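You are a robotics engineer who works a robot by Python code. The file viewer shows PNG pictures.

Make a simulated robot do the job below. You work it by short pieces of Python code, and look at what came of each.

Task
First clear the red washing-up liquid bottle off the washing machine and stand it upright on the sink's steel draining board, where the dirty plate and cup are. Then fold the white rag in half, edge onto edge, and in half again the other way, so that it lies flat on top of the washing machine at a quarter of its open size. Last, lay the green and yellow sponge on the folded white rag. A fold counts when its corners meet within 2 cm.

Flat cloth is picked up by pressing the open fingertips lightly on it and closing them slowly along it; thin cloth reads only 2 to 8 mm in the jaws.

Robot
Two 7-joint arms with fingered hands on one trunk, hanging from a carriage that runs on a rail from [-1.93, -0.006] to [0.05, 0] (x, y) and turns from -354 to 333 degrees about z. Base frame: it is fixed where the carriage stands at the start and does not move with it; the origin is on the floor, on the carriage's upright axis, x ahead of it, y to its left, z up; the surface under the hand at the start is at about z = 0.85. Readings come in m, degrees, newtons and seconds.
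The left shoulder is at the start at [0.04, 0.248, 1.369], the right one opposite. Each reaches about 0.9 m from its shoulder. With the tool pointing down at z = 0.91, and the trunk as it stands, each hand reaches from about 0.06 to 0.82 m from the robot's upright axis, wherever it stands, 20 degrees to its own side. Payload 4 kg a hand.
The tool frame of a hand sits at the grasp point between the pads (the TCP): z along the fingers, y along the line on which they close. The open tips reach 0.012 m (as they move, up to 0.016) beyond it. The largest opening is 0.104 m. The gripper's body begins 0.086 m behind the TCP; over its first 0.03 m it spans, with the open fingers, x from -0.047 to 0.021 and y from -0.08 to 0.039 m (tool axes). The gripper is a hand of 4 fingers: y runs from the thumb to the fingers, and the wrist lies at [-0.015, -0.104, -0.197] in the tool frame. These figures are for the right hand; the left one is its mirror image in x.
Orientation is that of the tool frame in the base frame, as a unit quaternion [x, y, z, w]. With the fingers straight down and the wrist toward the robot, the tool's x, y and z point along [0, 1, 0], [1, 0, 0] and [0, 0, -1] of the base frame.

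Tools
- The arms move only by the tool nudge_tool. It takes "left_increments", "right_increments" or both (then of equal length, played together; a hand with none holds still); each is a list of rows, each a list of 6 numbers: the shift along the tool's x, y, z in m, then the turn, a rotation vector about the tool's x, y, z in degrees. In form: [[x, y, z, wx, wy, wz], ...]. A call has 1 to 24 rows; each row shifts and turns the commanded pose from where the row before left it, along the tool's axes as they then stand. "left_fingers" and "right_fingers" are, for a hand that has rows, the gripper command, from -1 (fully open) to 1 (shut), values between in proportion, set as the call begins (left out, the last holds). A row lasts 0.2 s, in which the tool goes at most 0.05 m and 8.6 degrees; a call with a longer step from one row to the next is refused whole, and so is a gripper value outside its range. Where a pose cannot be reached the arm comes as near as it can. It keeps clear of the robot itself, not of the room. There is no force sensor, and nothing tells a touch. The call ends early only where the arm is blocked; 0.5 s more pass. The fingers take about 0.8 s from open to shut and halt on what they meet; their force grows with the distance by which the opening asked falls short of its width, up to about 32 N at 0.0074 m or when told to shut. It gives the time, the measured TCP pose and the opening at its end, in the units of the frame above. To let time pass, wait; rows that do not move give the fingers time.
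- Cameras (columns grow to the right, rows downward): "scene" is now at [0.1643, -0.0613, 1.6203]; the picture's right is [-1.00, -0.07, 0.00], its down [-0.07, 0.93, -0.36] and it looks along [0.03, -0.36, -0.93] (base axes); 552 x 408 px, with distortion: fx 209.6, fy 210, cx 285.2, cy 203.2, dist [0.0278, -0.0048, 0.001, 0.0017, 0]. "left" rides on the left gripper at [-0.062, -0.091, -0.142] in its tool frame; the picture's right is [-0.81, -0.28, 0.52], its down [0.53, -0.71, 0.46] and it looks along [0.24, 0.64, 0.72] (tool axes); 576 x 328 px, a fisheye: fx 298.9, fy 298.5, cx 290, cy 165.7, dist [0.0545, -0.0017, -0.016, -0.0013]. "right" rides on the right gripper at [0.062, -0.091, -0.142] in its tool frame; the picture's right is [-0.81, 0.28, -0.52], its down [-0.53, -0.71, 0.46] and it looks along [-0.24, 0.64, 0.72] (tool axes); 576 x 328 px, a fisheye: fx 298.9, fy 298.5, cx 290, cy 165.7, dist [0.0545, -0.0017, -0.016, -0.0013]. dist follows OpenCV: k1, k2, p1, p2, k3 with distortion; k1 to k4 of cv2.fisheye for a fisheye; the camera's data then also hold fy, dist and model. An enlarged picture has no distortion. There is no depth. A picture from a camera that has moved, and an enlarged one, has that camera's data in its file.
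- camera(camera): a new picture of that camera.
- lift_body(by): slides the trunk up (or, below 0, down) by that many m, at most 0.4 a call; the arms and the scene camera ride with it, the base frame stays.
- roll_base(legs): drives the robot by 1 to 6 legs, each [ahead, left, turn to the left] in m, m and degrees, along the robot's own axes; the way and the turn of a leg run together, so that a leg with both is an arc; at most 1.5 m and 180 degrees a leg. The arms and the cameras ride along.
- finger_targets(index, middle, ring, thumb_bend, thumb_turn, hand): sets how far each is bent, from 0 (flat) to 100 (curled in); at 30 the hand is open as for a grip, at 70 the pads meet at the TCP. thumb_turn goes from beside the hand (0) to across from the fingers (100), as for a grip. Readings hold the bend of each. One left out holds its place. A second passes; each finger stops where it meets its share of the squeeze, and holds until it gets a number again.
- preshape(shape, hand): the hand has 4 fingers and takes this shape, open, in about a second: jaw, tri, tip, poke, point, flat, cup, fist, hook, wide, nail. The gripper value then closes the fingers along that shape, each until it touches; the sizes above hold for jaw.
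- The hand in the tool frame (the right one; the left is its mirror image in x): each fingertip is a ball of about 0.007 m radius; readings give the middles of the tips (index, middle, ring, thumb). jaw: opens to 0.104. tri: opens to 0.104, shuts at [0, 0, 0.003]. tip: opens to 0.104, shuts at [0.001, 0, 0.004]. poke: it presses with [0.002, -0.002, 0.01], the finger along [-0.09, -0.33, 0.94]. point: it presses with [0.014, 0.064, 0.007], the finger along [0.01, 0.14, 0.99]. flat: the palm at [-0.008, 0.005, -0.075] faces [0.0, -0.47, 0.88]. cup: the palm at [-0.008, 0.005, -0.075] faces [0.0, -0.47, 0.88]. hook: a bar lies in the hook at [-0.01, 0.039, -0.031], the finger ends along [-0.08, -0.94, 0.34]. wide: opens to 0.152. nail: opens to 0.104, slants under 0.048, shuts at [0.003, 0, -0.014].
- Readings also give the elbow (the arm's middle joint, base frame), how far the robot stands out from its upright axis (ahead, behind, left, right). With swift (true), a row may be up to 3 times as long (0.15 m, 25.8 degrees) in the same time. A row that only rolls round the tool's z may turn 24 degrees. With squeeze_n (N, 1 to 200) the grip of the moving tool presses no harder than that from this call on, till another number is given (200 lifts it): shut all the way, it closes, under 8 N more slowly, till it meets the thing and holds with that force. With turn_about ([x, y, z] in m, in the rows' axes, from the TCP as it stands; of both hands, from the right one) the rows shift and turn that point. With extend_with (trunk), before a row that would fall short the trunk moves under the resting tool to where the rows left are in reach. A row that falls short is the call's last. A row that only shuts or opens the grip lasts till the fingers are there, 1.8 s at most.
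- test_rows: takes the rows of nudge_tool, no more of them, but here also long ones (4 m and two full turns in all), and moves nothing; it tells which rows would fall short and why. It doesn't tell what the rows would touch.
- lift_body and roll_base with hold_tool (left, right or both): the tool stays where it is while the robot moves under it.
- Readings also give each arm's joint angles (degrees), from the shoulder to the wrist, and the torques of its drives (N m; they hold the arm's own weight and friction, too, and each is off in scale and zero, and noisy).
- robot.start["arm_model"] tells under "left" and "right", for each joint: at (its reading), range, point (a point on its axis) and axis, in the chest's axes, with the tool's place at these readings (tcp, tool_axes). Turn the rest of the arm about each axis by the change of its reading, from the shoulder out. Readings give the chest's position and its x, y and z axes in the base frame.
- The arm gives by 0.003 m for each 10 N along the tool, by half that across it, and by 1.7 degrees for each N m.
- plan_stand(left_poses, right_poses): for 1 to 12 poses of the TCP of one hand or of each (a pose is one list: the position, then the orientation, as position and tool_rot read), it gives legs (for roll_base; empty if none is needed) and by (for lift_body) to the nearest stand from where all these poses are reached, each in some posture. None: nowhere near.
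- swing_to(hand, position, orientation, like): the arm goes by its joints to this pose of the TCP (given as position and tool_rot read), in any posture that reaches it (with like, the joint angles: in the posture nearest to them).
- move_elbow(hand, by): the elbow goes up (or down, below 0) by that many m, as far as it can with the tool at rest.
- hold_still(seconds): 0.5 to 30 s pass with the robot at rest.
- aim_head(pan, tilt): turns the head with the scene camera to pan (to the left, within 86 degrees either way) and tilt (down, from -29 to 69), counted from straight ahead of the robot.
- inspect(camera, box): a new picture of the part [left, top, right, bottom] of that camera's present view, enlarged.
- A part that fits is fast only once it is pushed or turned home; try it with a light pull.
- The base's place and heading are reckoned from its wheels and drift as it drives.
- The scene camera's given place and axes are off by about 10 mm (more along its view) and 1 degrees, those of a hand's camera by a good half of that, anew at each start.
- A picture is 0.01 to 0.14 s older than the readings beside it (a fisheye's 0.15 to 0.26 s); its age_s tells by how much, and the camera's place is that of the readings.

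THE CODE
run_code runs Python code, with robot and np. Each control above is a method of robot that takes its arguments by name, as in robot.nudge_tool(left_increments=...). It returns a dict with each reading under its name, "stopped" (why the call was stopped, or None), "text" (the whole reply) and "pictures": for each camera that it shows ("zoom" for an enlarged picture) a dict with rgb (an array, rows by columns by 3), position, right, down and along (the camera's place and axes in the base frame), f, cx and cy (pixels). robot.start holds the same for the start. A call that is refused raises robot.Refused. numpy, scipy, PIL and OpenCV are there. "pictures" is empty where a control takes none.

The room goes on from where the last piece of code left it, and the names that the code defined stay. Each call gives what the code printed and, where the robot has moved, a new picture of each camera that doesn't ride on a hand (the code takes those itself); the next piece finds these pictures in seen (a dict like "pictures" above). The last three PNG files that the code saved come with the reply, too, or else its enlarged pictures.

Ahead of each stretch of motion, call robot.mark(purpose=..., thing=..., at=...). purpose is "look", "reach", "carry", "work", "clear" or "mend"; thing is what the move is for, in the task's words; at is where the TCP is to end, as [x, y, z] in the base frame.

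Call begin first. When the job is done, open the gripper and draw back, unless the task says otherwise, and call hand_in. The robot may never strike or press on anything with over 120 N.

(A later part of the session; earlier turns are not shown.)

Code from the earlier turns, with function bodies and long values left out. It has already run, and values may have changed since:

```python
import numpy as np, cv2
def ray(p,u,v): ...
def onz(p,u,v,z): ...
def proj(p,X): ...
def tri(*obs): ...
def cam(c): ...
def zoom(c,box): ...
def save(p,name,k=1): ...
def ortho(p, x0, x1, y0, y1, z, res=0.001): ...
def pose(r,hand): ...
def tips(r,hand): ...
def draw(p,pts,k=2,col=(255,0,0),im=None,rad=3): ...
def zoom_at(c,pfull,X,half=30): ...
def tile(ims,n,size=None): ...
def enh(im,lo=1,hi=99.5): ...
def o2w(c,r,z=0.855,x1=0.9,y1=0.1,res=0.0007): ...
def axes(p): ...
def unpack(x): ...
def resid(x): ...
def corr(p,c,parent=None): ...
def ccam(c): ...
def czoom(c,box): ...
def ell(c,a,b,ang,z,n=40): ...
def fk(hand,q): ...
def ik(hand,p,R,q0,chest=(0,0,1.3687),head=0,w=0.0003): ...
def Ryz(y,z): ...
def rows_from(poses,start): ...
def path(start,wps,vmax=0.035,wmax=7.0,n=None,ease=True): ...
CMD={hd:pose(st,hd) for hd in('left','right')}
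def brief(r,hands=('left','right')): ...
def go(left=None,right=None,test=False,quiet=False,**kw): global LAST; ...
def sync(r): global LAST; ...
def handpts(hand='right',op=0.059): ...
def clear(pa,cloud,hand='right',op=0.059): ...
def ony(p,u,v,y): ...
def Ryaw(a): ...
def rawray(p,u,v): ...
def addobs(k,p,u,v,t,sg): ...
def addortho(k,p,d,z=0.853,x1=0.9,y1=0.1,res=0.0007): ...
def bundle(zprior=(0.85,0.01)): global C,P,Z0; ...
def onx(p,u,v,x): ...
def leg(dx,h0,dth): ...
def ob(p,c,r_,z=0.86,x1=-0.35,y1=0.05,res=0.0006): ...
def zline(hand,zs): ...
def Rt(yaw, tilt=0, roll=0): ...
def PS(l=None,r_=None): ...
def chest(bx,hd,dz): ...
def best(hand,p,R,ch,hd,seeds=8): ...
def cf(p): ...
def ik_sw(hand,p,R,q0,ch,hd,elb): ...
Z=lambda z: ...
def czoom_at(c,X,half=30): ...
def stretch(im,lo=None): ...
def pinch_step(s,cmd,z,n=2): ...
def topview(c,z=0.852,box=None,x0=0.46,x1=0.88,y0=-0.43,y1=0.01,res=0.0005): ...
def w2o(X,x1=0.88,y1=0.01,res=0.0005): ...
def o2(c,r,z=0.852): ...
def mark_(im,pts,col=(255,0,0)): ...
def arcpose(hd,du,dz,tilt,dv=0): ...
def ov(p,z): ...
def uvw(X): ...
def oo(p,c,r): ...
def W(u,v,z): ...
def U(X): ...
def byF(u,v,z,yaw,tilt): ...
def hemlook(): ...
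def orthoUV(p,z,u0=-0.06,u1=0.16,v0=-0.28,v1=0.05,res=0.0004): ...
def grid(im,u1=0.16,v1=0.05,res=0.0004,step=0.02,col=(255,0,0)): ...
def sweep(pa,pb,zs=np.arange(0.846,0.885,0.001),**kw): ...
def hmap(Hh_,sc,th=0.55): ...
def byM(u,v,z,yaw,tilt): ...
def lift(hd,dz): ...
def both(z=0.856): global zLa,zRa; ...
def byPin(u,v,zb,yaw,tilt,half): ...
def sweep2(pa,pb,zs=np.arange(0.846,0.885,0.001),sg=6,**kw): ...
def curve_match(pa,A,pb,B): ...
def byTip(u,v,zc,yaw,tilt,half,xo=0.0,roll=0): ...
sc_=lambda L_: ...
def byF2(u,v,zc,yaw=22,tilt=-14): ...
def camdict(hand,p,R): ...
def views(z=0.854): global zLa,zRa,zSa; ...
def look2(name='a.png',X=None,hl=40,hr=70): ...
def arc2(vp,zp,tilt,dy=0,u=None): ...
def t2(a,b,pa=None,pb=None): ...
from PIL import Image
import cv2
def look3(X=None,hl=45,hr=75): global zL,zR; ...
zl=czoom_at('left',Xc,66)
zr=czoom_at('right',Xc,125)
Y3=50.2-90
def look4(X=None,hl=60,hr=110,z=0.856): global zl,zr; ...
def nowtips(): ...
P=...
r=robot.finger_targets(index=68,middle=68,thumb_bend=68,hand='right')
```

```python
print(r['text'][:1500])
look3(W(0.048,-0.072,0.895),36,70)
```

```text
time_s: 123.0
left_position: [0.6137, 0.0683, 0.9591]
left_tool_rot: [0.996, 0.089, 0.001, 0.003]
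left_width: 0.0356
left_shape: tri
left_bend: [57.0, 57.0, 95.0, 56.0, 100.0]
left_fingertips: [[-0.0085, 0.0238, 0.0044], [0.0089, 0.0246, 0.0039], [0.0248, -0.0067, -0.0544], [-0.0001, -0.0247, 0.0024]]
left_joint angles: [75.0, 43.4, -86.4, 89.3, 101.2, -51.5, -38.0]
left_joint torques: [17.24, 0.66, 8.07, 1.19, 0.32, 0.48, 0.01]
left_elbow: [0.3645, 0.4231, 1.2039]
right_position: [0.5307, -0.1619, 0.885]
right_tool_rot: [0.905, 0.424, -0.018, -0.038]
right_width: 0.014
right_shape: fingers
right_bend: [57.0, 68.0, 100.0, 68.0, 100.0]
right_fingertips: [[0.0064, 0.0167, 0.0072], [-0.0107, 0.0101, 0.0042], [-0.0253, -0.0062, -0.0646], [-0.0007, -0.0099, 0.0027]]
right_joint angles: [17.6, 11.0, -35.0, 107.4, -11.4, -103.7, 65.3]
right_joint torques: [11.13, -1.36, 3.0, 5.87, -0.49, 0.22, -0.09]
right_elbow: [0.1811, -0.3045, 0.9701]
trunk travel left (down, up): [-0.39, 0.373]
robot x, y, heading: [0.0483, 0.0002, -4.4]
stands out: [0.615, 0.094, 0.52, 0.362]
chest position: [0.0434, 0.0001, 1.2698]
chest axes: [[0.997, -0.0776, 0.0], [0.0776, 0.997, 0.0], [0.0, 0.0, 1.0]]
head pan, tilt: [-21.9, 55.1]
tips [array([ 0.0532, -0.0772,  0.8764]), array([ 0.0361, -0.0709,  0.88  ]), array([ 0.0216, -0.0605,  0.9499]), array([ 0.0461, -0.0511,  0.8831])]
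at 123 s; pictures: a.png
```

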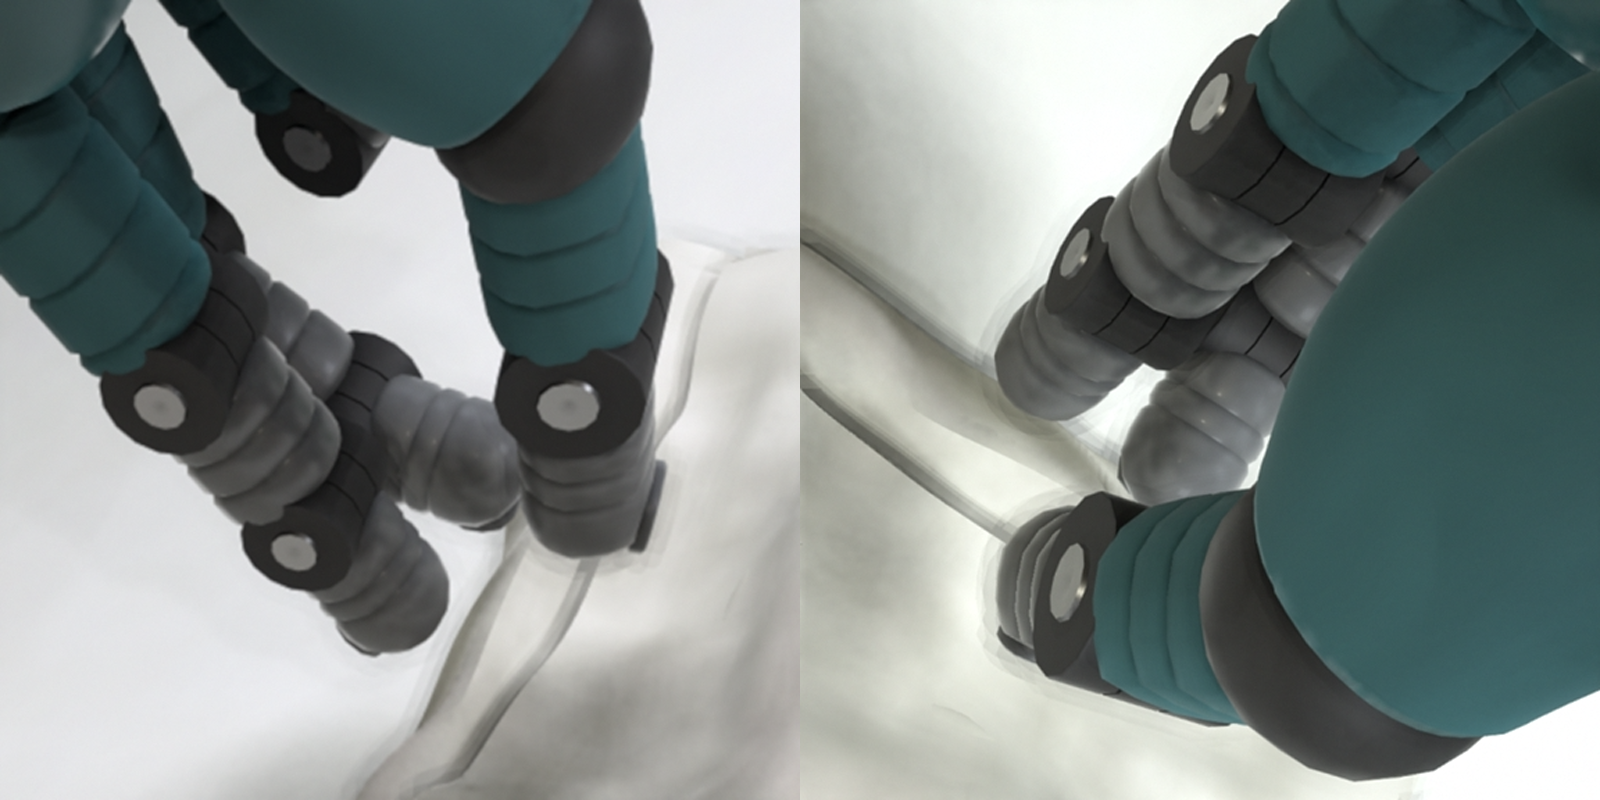

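```python
P=[(W(0.051,-0.060,0.885),Rt(Y3,-5)),(W(0.051,-0.057,0.884),Rt(Y3,-5)),(W(0.051,-0.056,0.883),Rt(Y3,-5))]
r=go(right=P+[P[-1]],right_fingers=0.87,squeeze_n=30)
print(r['right_bend'],r['right_fingertips'])
T=nowtips()
look3(W(0.048,-0.062,0.88),36,66)
```

```text
t 124.0 stopped None base [0.0483, 0.0002, -4.4] chest [0.0434, 0.0001, 1.2698]
right [ 0.5271 -0.1554  0.8825] err [-0.0023 -0.     -0.0005] 0.18 w 0.0064 q [17.0, 10.7, -35.6, 107.7, -12.0, -103.8, 65.8] elbow [0.18, -0.3013, 0.9676]
[67.0, 68.0, 95.0, 68.0, 100.0] [[0.0086, 0.0105, 0.0041], [-0.0092, 0.0102, 0.0042], [-0.0248, -0.0073, -0.0547], [0.0002, -0.0112, 0.0035]]
[array([ 0.058 , -0.0653,  0.877 ]), array([ 0.0409, -0.0652,  0.877 ]), array([ 0.0251, -0.0524,  0.937 ]), array([ 0.05  , -0.0433,  0.88  ])]
tips [array([ 0.0582, -0.0644,  0.8775]), array([ 0.0404, -0.0641,  0.8774]), array([ 0.0247, -0.0518,  0.9376]), array([ 0.0497, -0.0428,  0.88  ])]
at 124 s; pictures: scene, a.png
```

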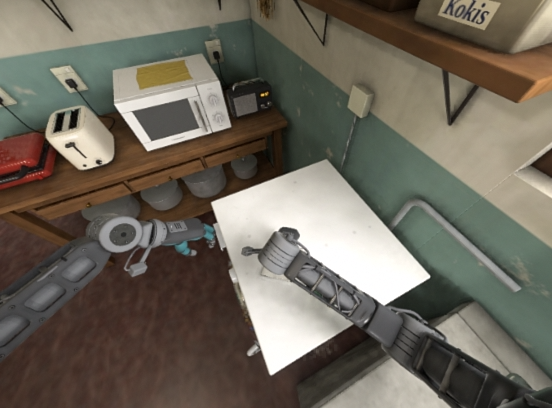

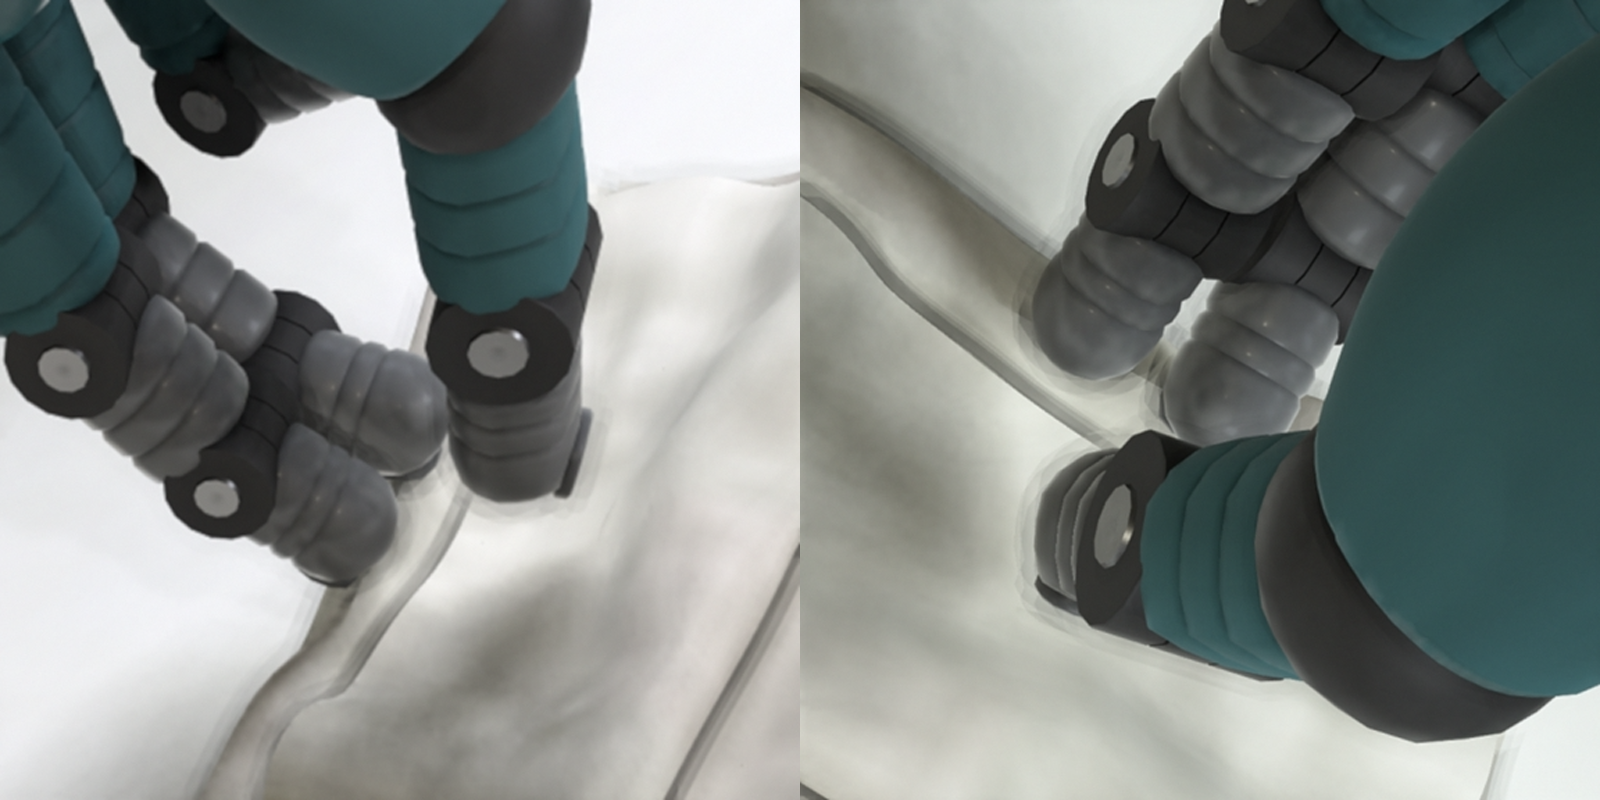

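```python
P=[(W(0.051,-0.056,z),Rt(Y3,-5)) for z in (0.877,0.871,0.867,0.8658)]
r=go(right=P+[P[-1]])
print(r['right_bend'],r['right_fingertips'])
T=nowtips()
look3(W(0.048,-0.055,0.865),36,66)
```

```text
t 125.1 stopped None base [0.0483, 0.0002, -4.5] chest [0.0435, 0.0001, 1.2698]
right [ 0.5276 -0.1558  0.866 ] err [-0.0018 -0.0004  0.0002] 0.08 w 0.0064 q [16.1, 10.7, -35.9, 106.0, -12.5, -101.4, 66.7] elbow [0.171, -0.3035, 0.9638]
[67.0, 68.0, 95.0, 68.0, 100.0] [[0.008, 0.0098, 0.004], [-0.0092, 0.0102, 0.0042], [-0.0248, -0.0073, -0.0547], [0.0002, -0.0112, 0.0035]]
[array([ 0.0581, -0.0639,  0.86  ]), array([ 0.0417, -0.0646,  0.86  ]), array([ 0.0251, -0.0524,  0.92  ]), array([ 0.05  , -0.0433,  0.863 ])]
tips [array([ 0.0575, -0.0643,  0.8612]), array([ 0.0403, -0.0647,  0.8609]), array([ 0.0247, -0.0523,  0.9211]), array([ 0.0497, -0.0435,  0.8635])]
at 125 s; pictures: scene, a.png
```

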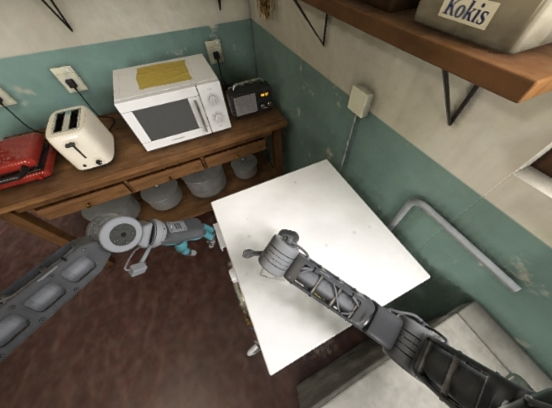

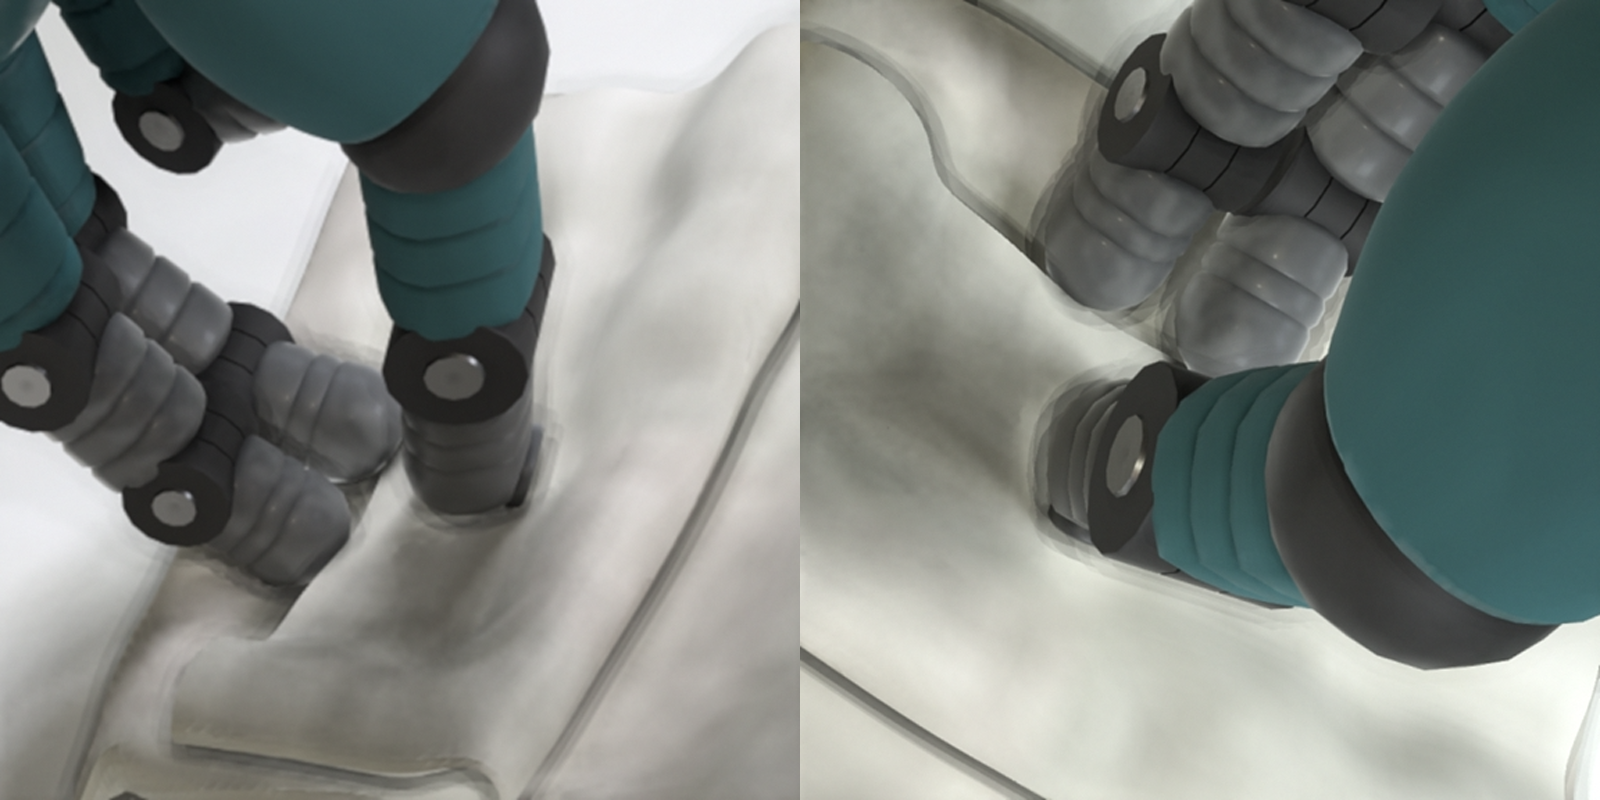

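```python
r=robot.finger_targets(thumb_bend=48,hand='right'); LAST=r
print(r['stopped'],r['right_bend'],r['right_width'],r['right_position'])
look4(W(0.05,-0.03,0.87),60,110)
```

```text
None [67.0, 68.0, 95.0, 52.0, 100.0] 0.0326 [0.5275, -0.1556, 0.8659]
tips [array([ 0.0576, -0.0641,  0.8611]), array([ 0.0404, -0.0645,  0.8608]), array([ 0.0248, -0.0521,  0.921 ]), array([ 0.0465, -0.0187,  0.8668])]
at 126 s; pictures: scene, b.png, a.png
```

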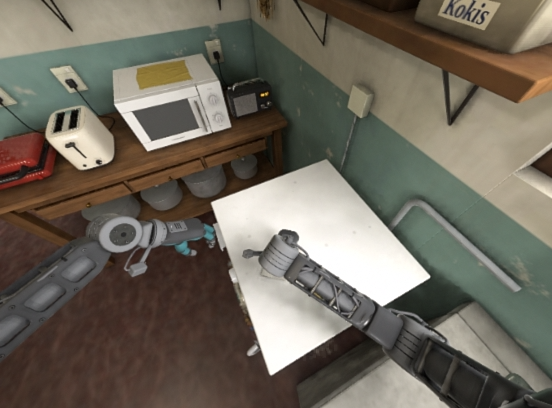

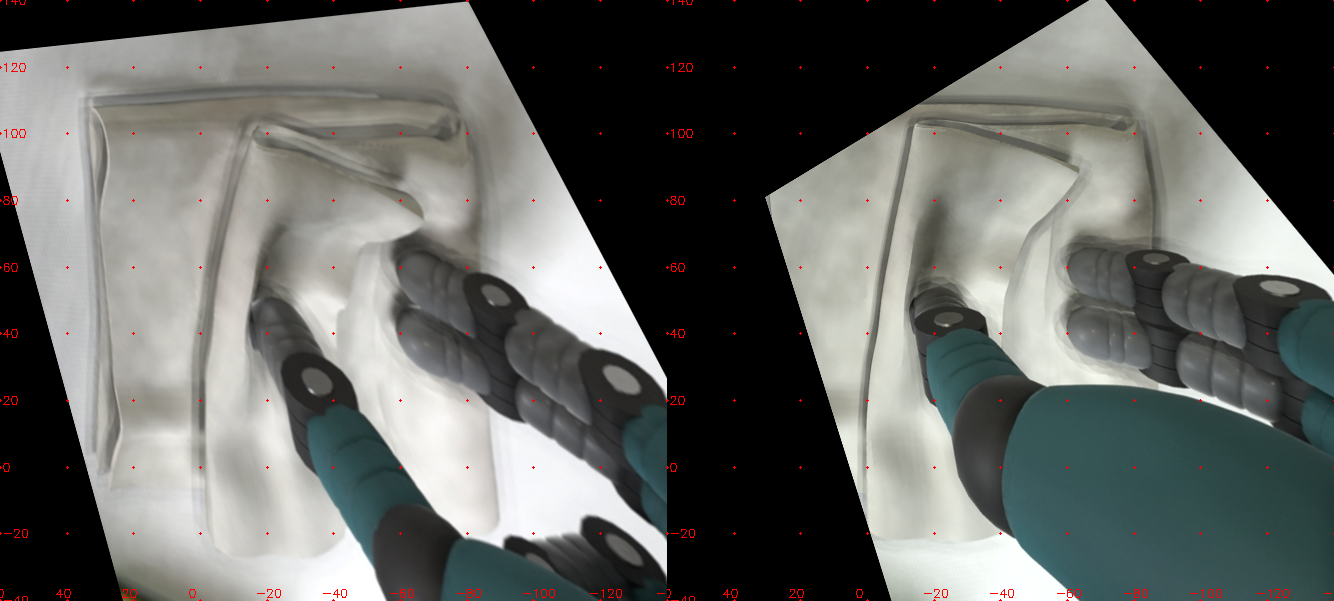

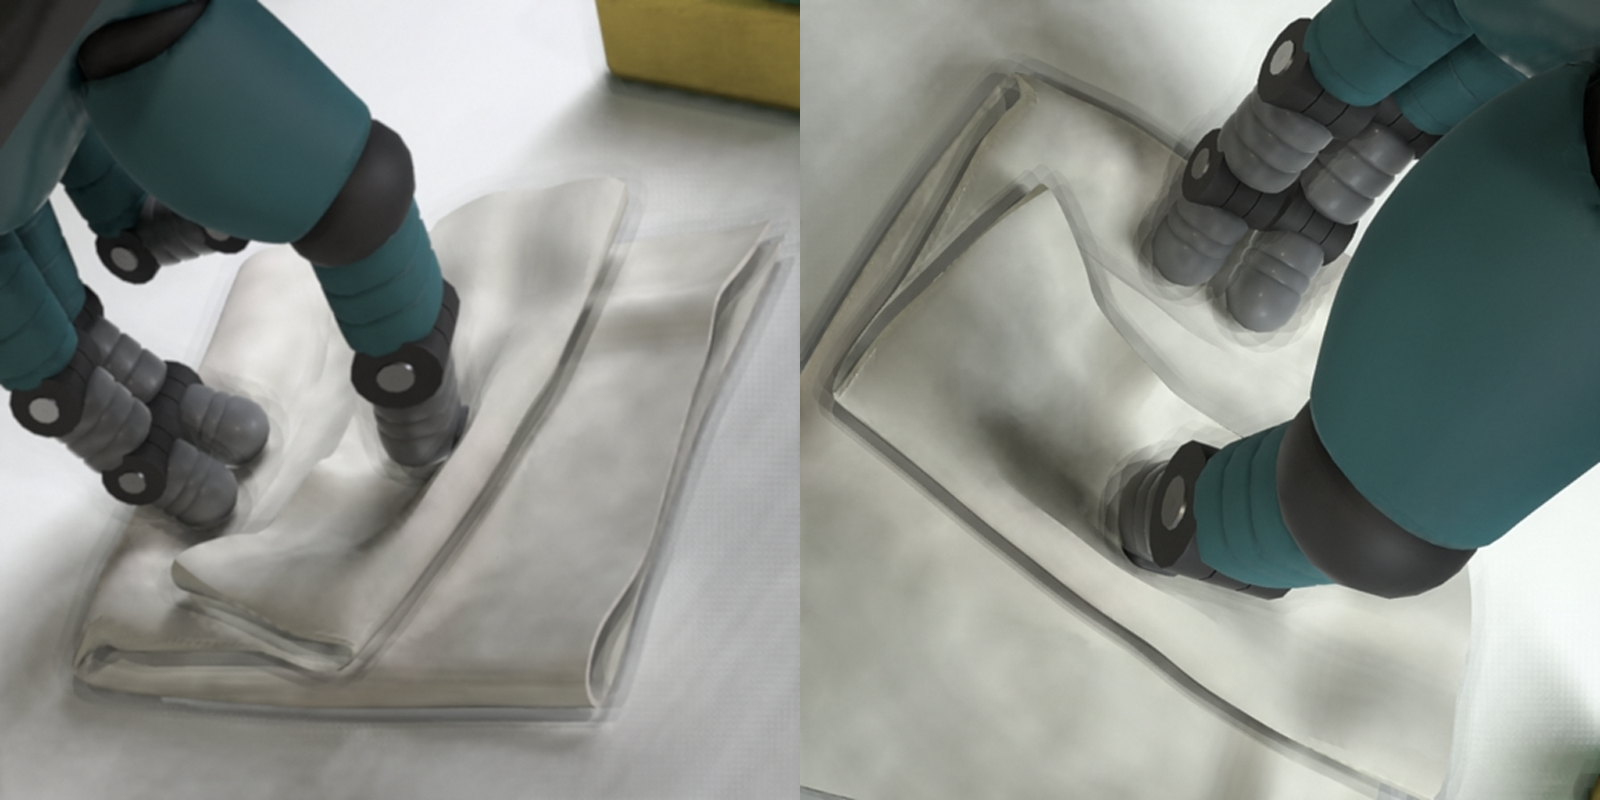

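```python
P=[(W(0.051,-0.056,z),Rt(Y3,-5)) for z in (0.871,0.878,0.882)]
r=go(right=P,quiet=True)
r=robot.finger_targets(thumb_bend=69,hand='right'); LAST=r
print(r['stopped'],r['right_bend'],r['right_width'],r['right_position'])
look4(W(0.05,-0.03,0.87),56,100)
```

```text
None [67.0, 68.0, 95.0, 68.0, 100.0] 0.0069 [0.5294, -0.1557, 0.8821]
tips [array([ 0.0588, -0.0657,  0.8773]), array([ 0.0416, -0.0661,  0.8771]), array([ 0.026 , -0.0536,  0.9372]), array([ 0.0521, -0.045 ,  0.88  ])]
at 128 s; pictures: scene, b.png, a.png
```

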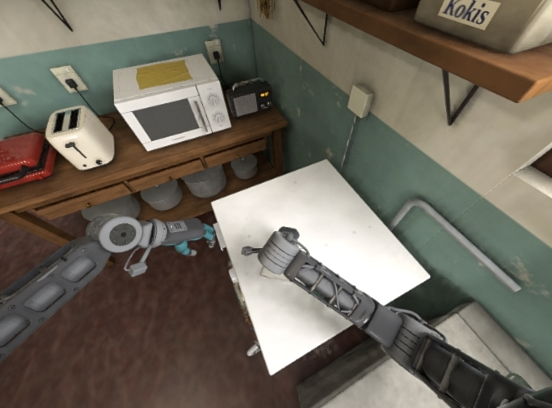

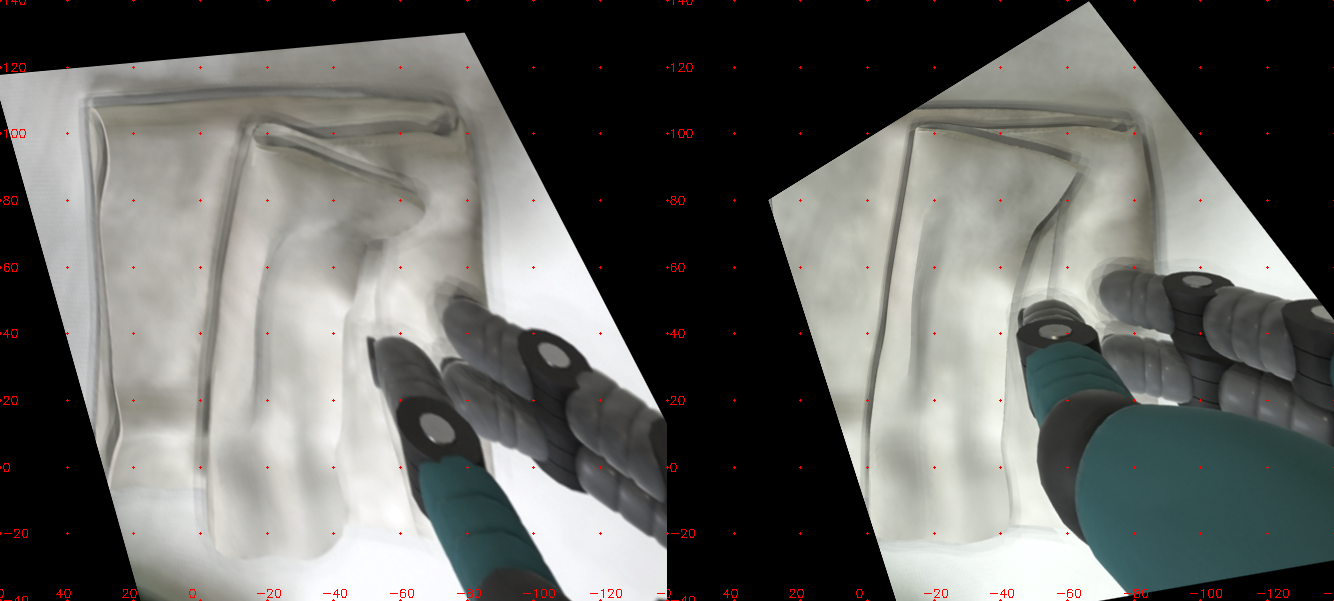

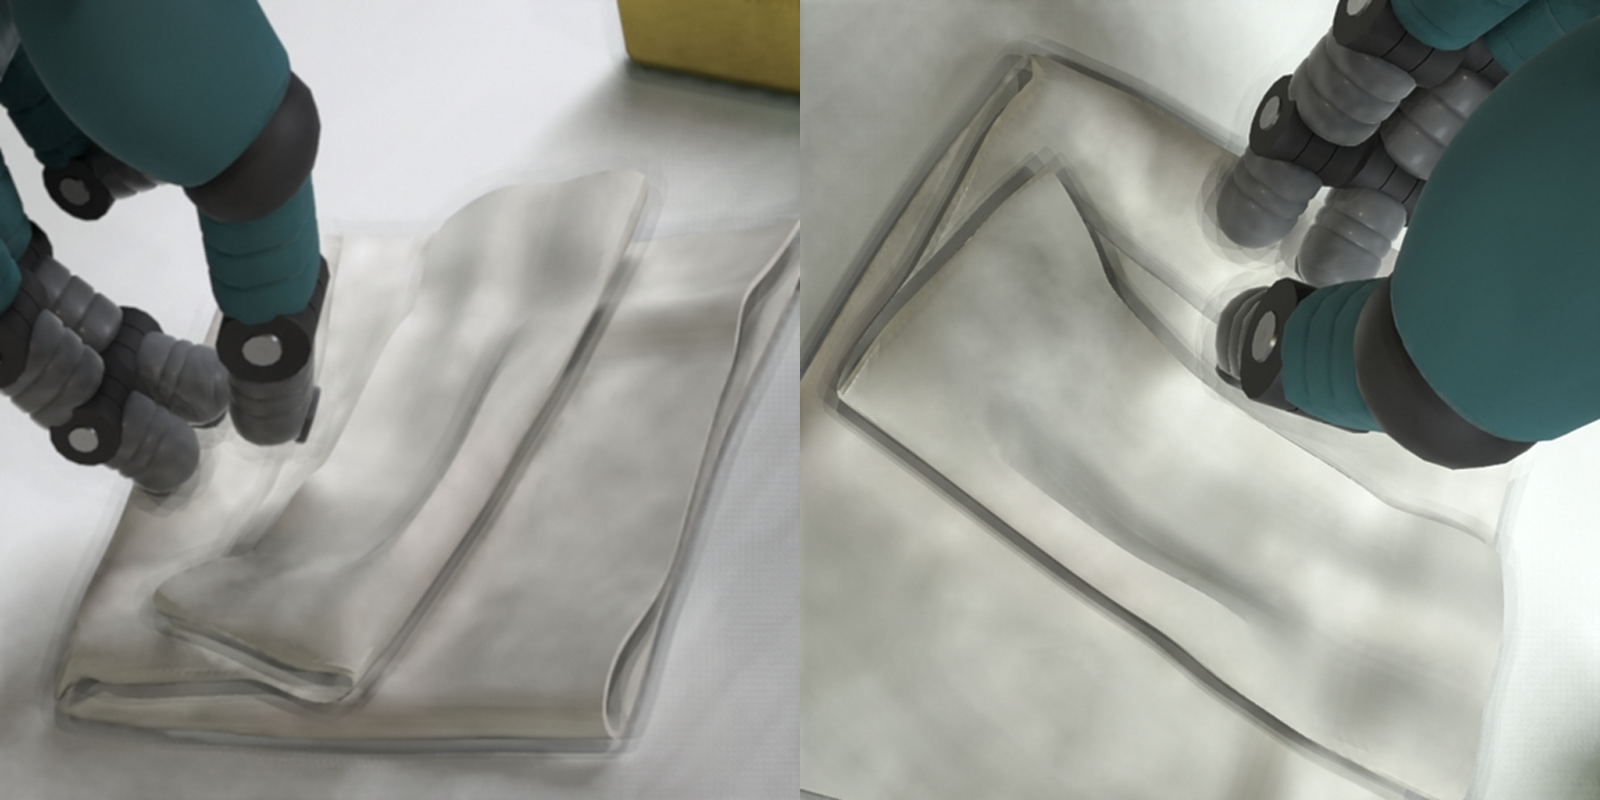

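```python
P=[(W(0.049,-0.0565,0.876),Rt(Y3,-4)),(W(0.047,-0.0575,0.870),Rt(Y3,-3)),(W(0.047,-0.0575,0.8662),Rt(Y3,-2.5)),(W(0.047,-0.0575,0.8652),Rt(Y3,-2.5))]
r=go(right=P+[P[-1]])
print([np.round(U(t),4) for t in tips(LAST,'right')])
r=robot.finger_targets(thumb_bend=46,hand='right'); LAST=r
print(r['stopped'],r['right_bend'],r['right_width'],r['right_position'])
look4(W(0.05,-0.03,0.87),56,100)
```

```text
t 128.9 stopped None base [0.0483, 0.0002, -4.4] chest [0.0434, 0.0001, 1.2698]
right [ 0.5267 -0.1605  0.8649] err [-0.0013 -0.0011 -0.0003] 0.17 w 0.0063 q [15.1, 11.7, -36.7, 107.1, -14.6, -100.5, 67.3] elbow [0.1719, -0.3059, 0.9652]
[array([ 0.0533, -0.0669,  0.8605]), array([ 0.0361, -0.0672,  0.8603]), array([ 0.0205, -0.0522,  0.9198]), array([ 0.0453, -0.0481,  0.8621])]
None [67.0, 68.0, 95.0, 51.0, 100.0] 0.0355 [0.5267, -0.1606, 0.8648]
tips [array([ 0.0533, -0.0669,  0.8604]), array([ 0.0361, -0.0673,  0.8602]), array([ 0.0204, -0.0524,  0.9198]), array([ 0.0425, -0.018 ,  0.8637])]
at 130 s; pictures: scene, b.png, a.png
```

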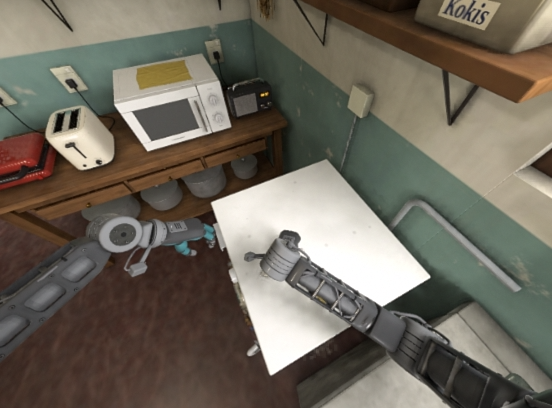

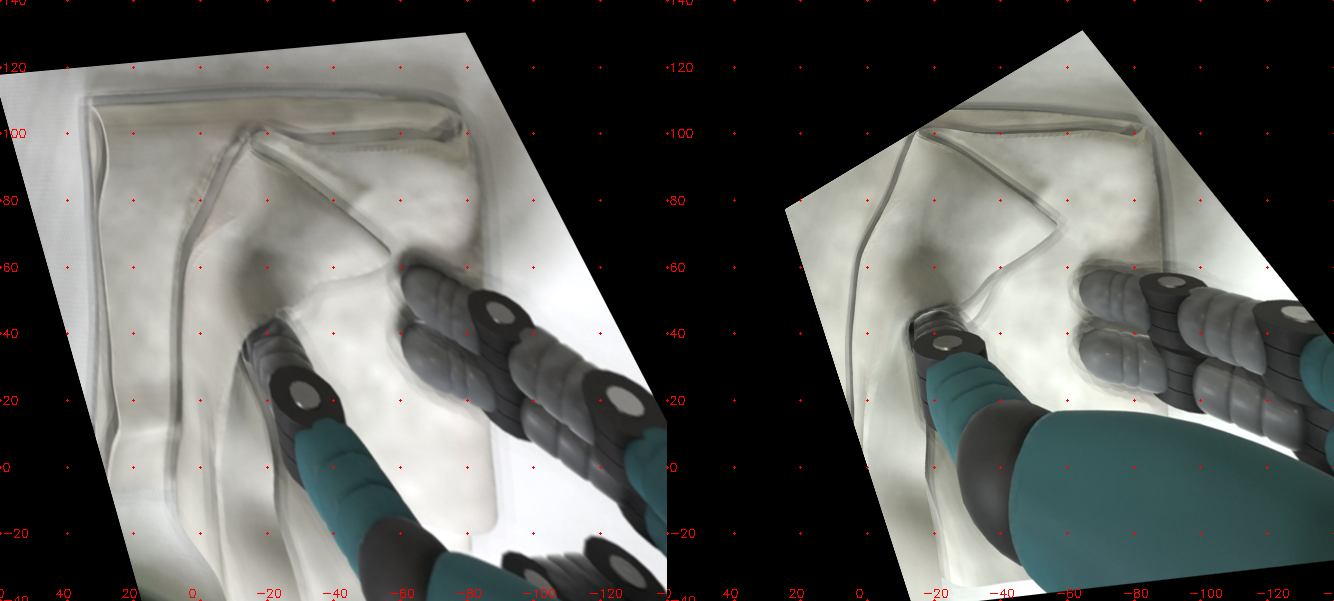

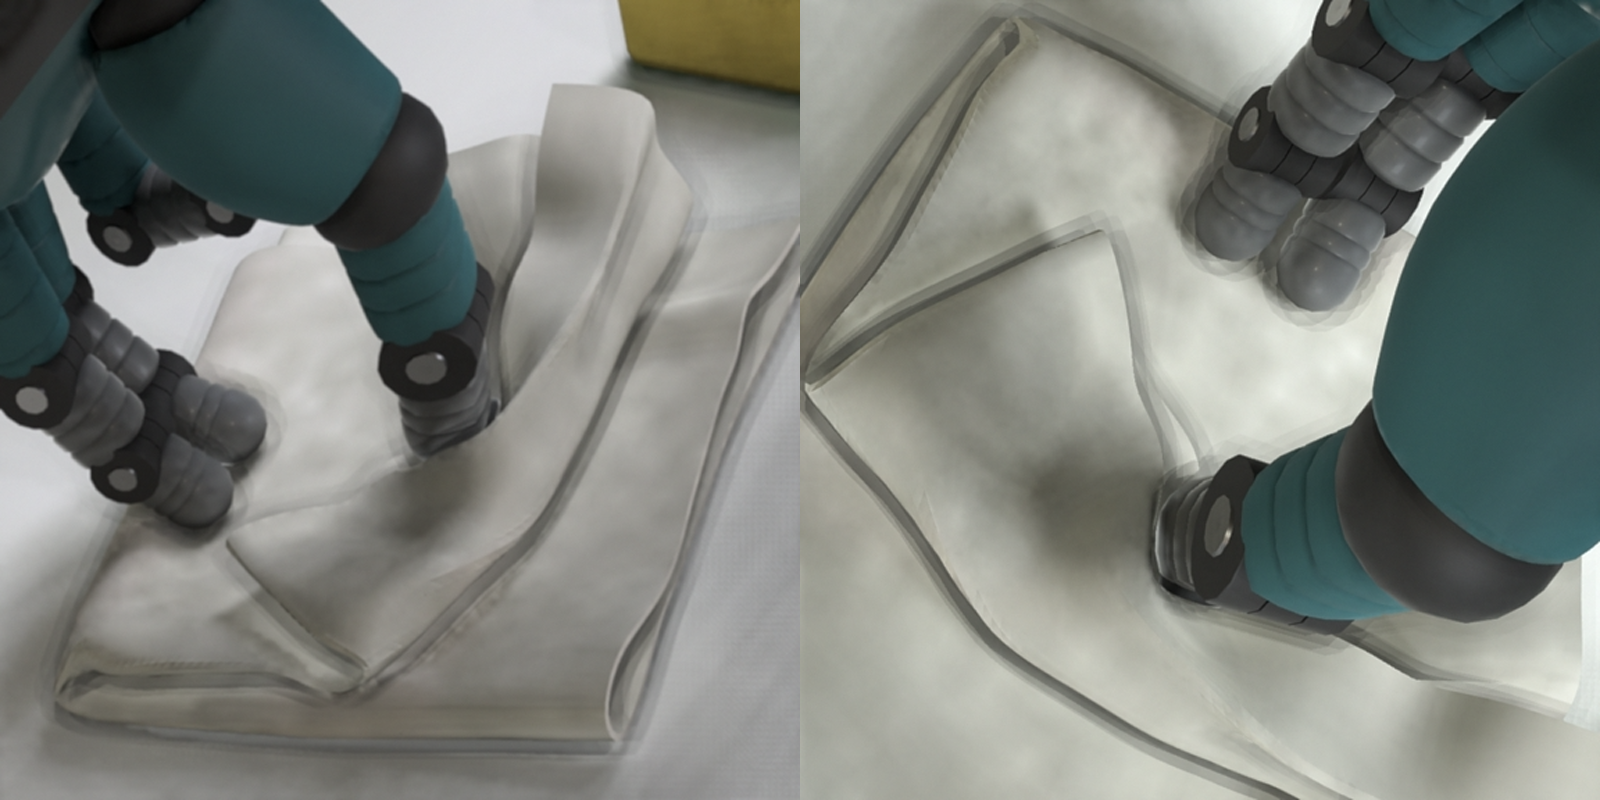

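```python
r=robot.finger_targets(thumb_bend=26,hand='right'); LAST=r
print(r['stopped'],r['right_bend'],r['right_width'],r['right_position'])
look4(W(0.05,-0.015,0.87),62,120)
```

```text
None [67.0, 68.0, 95.0, 33.0, 100.0] 0.0583 [0.5266, -0.1606, 0.8648]
tips [array([ 0.0532, -0.0668,  0.8604]), array([ 0.036 , -0.0672,  0.8602]), array([ 0.0204, -0.0523,  0.9198]), array([0.0377, 0.0039, 0.8669])]
at 131 s; pictures: scene, b.png, a.png
```

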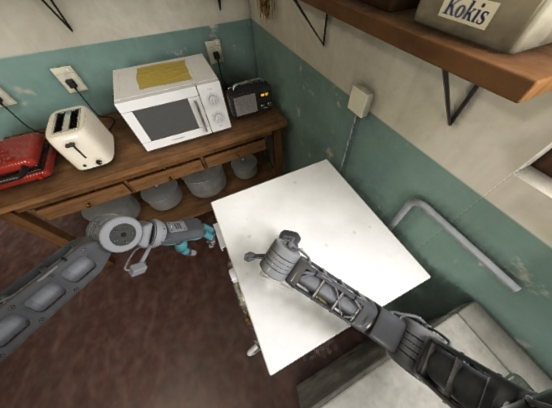

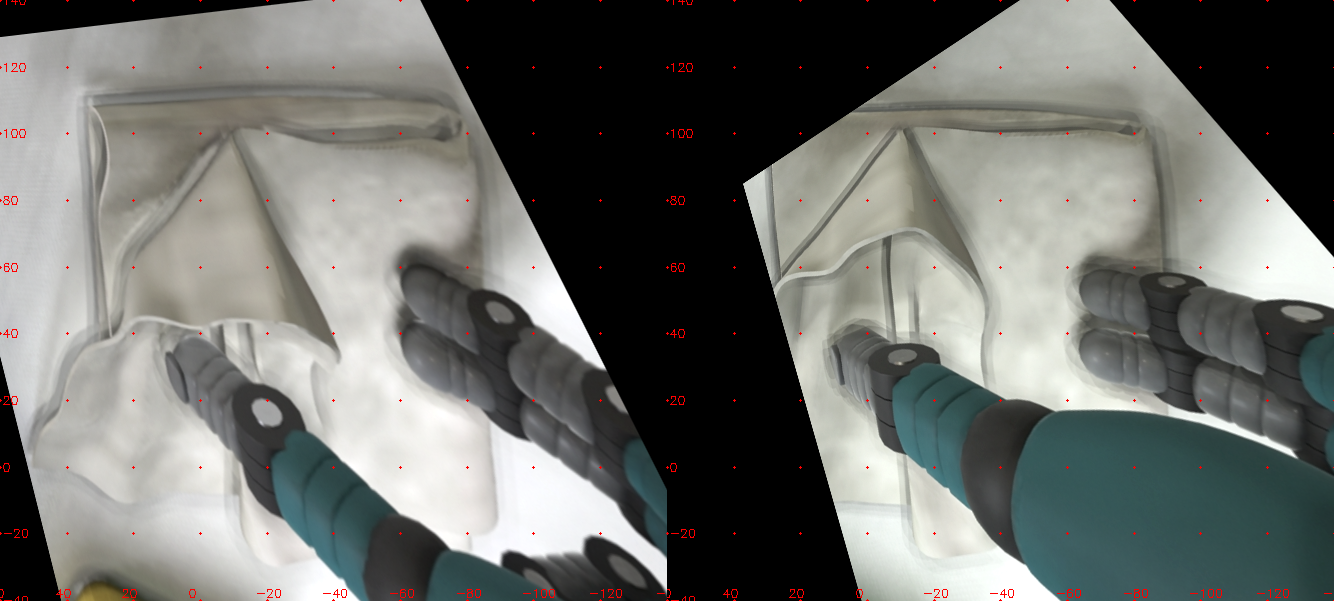

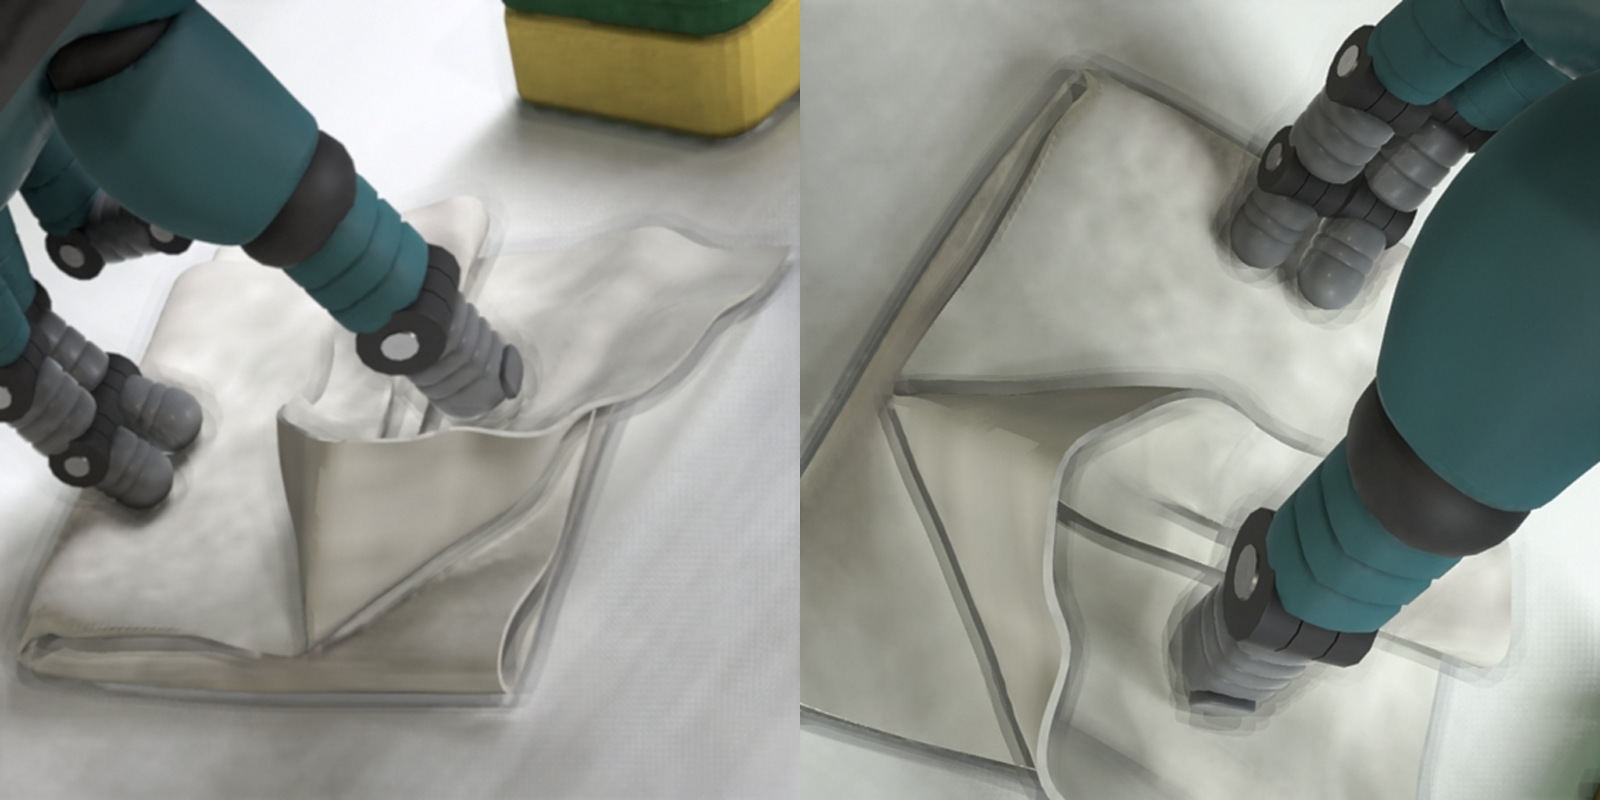

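```python
k=800/576
for nm,a,b in [('tube top',(283,408),(395,395)),('kink',(305,652),(92,395)),('F1 foot',(592,412),(238,772))]:
    X=tri((zl,a[0]/k,a[1]/k),(zr,b[0]/k,b[1]/k)); print(nm,U(X[0]),X[1])
look3(W(0.05,-0.018,0.87),30,62)
zs_=czoom_at('scene',W(0.03,-0.02,0.86),26)
Image.fromarray(cv2.resize(zs_['rgb'],(800,800),interpolation=cv2.INTER_CUBIC)).save('c.png')
```

```text
tube top [ 0.0643 -0.0212  0.8858] [0.0012, 0.0012]
kink [ 0.101  -0.0099  0.8561] [0.0005, 0.0005]
F1 foot [0.0585 0.0295 0.8705] [0.0047, 0.0047]
tips [array([ 0.0532, -0.0668,  0.8604]), array([ 0.036 , -0.0672,  0.8602]), array([ 0.0204, -0.0523,  0.9198]), array([0.0377, 0.0039, 0.8669])]
at 131 s; pictures: a.png, c.png
```

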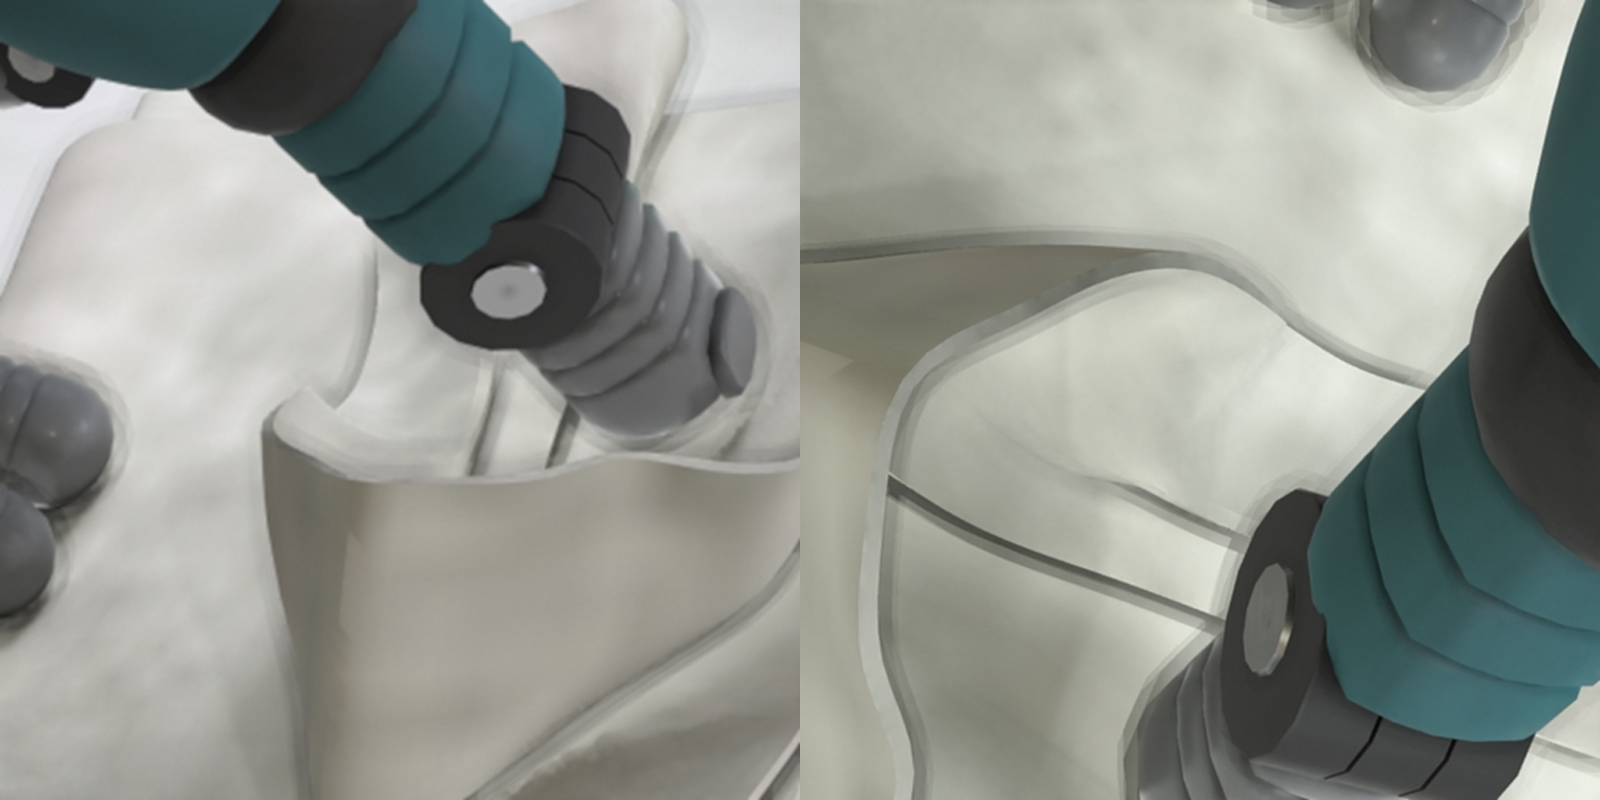

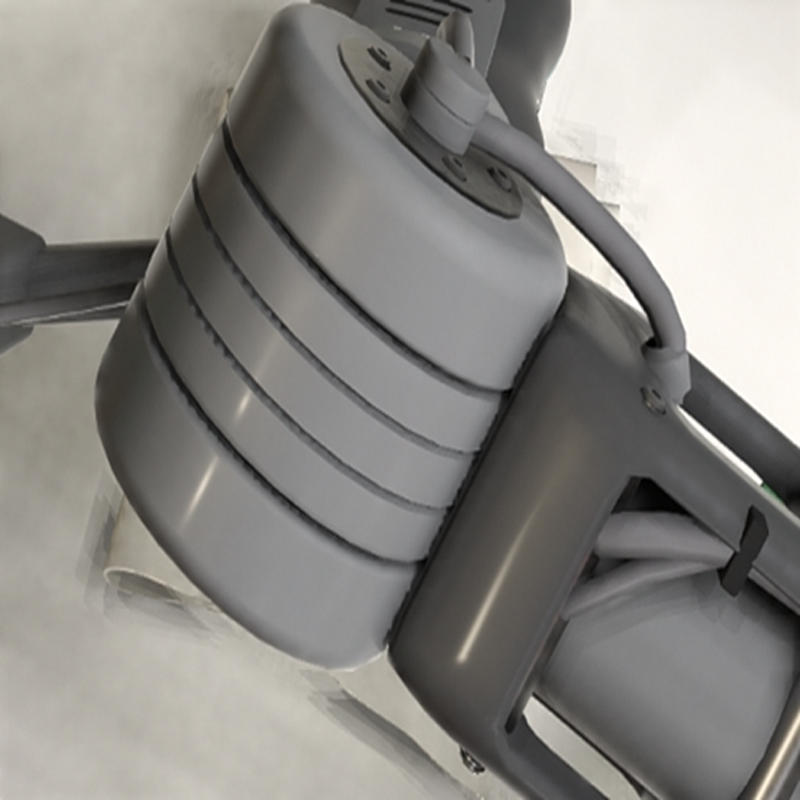

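```python
P=[(W(0.047,-0.0575,z),Rt(Y3,-2.5)) for z in (0.872,0.882,0.890)]
r=go(right=P,quiet=True)
Y4=Y3-28
Rg=Rt(Y4,-6)
# thumb tip wanted at (0.057,-0.041)
pg=W(0.057,-0.041,0)-Rg.apply([0,-0.011,0.0035]); 
print(U(pg))
P=path(CMD['right'],[(np.array([pg[0],pg[1],0.891]),Rg)],vmax=0.01,wmax=7)
go(right=P,test=True)
```

```text
[ 0.0517 -0.051   0.0023]
every row is in reach
right fingertips at the last pose, as now bent (base frame): [[0.536, -0.157, 0.885], [0.52, -0.164, 0.885], [0.501, -0.16, 0.945], [0.494, -0.098, 0.897]]
at 132 s; pictures: scene
```

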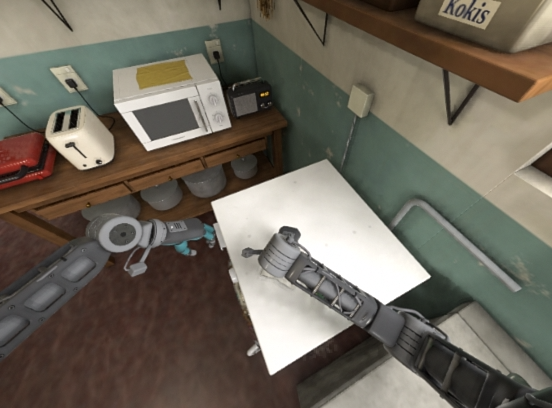

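```python
r=robot.finger_targets(thumb_bend=69,hand='right'); LAST=r
print(r['right_bend'])
look4(W(0.05,-0.015,0.87),62,110)
```

```text
[67.0, 68.0, 95.0, 69.0, 100.0]
tips [array([ 0.0544, -0.0654,  0.8846]), array([ 0.0372, -0.0658,  0.8844]), array([ 0.0217, -0.051 ,  0.944 ]), array([ 0.0468, -0.0457,  0.8864])]
at 133 s; pictures: scene, b.png, a.png
```

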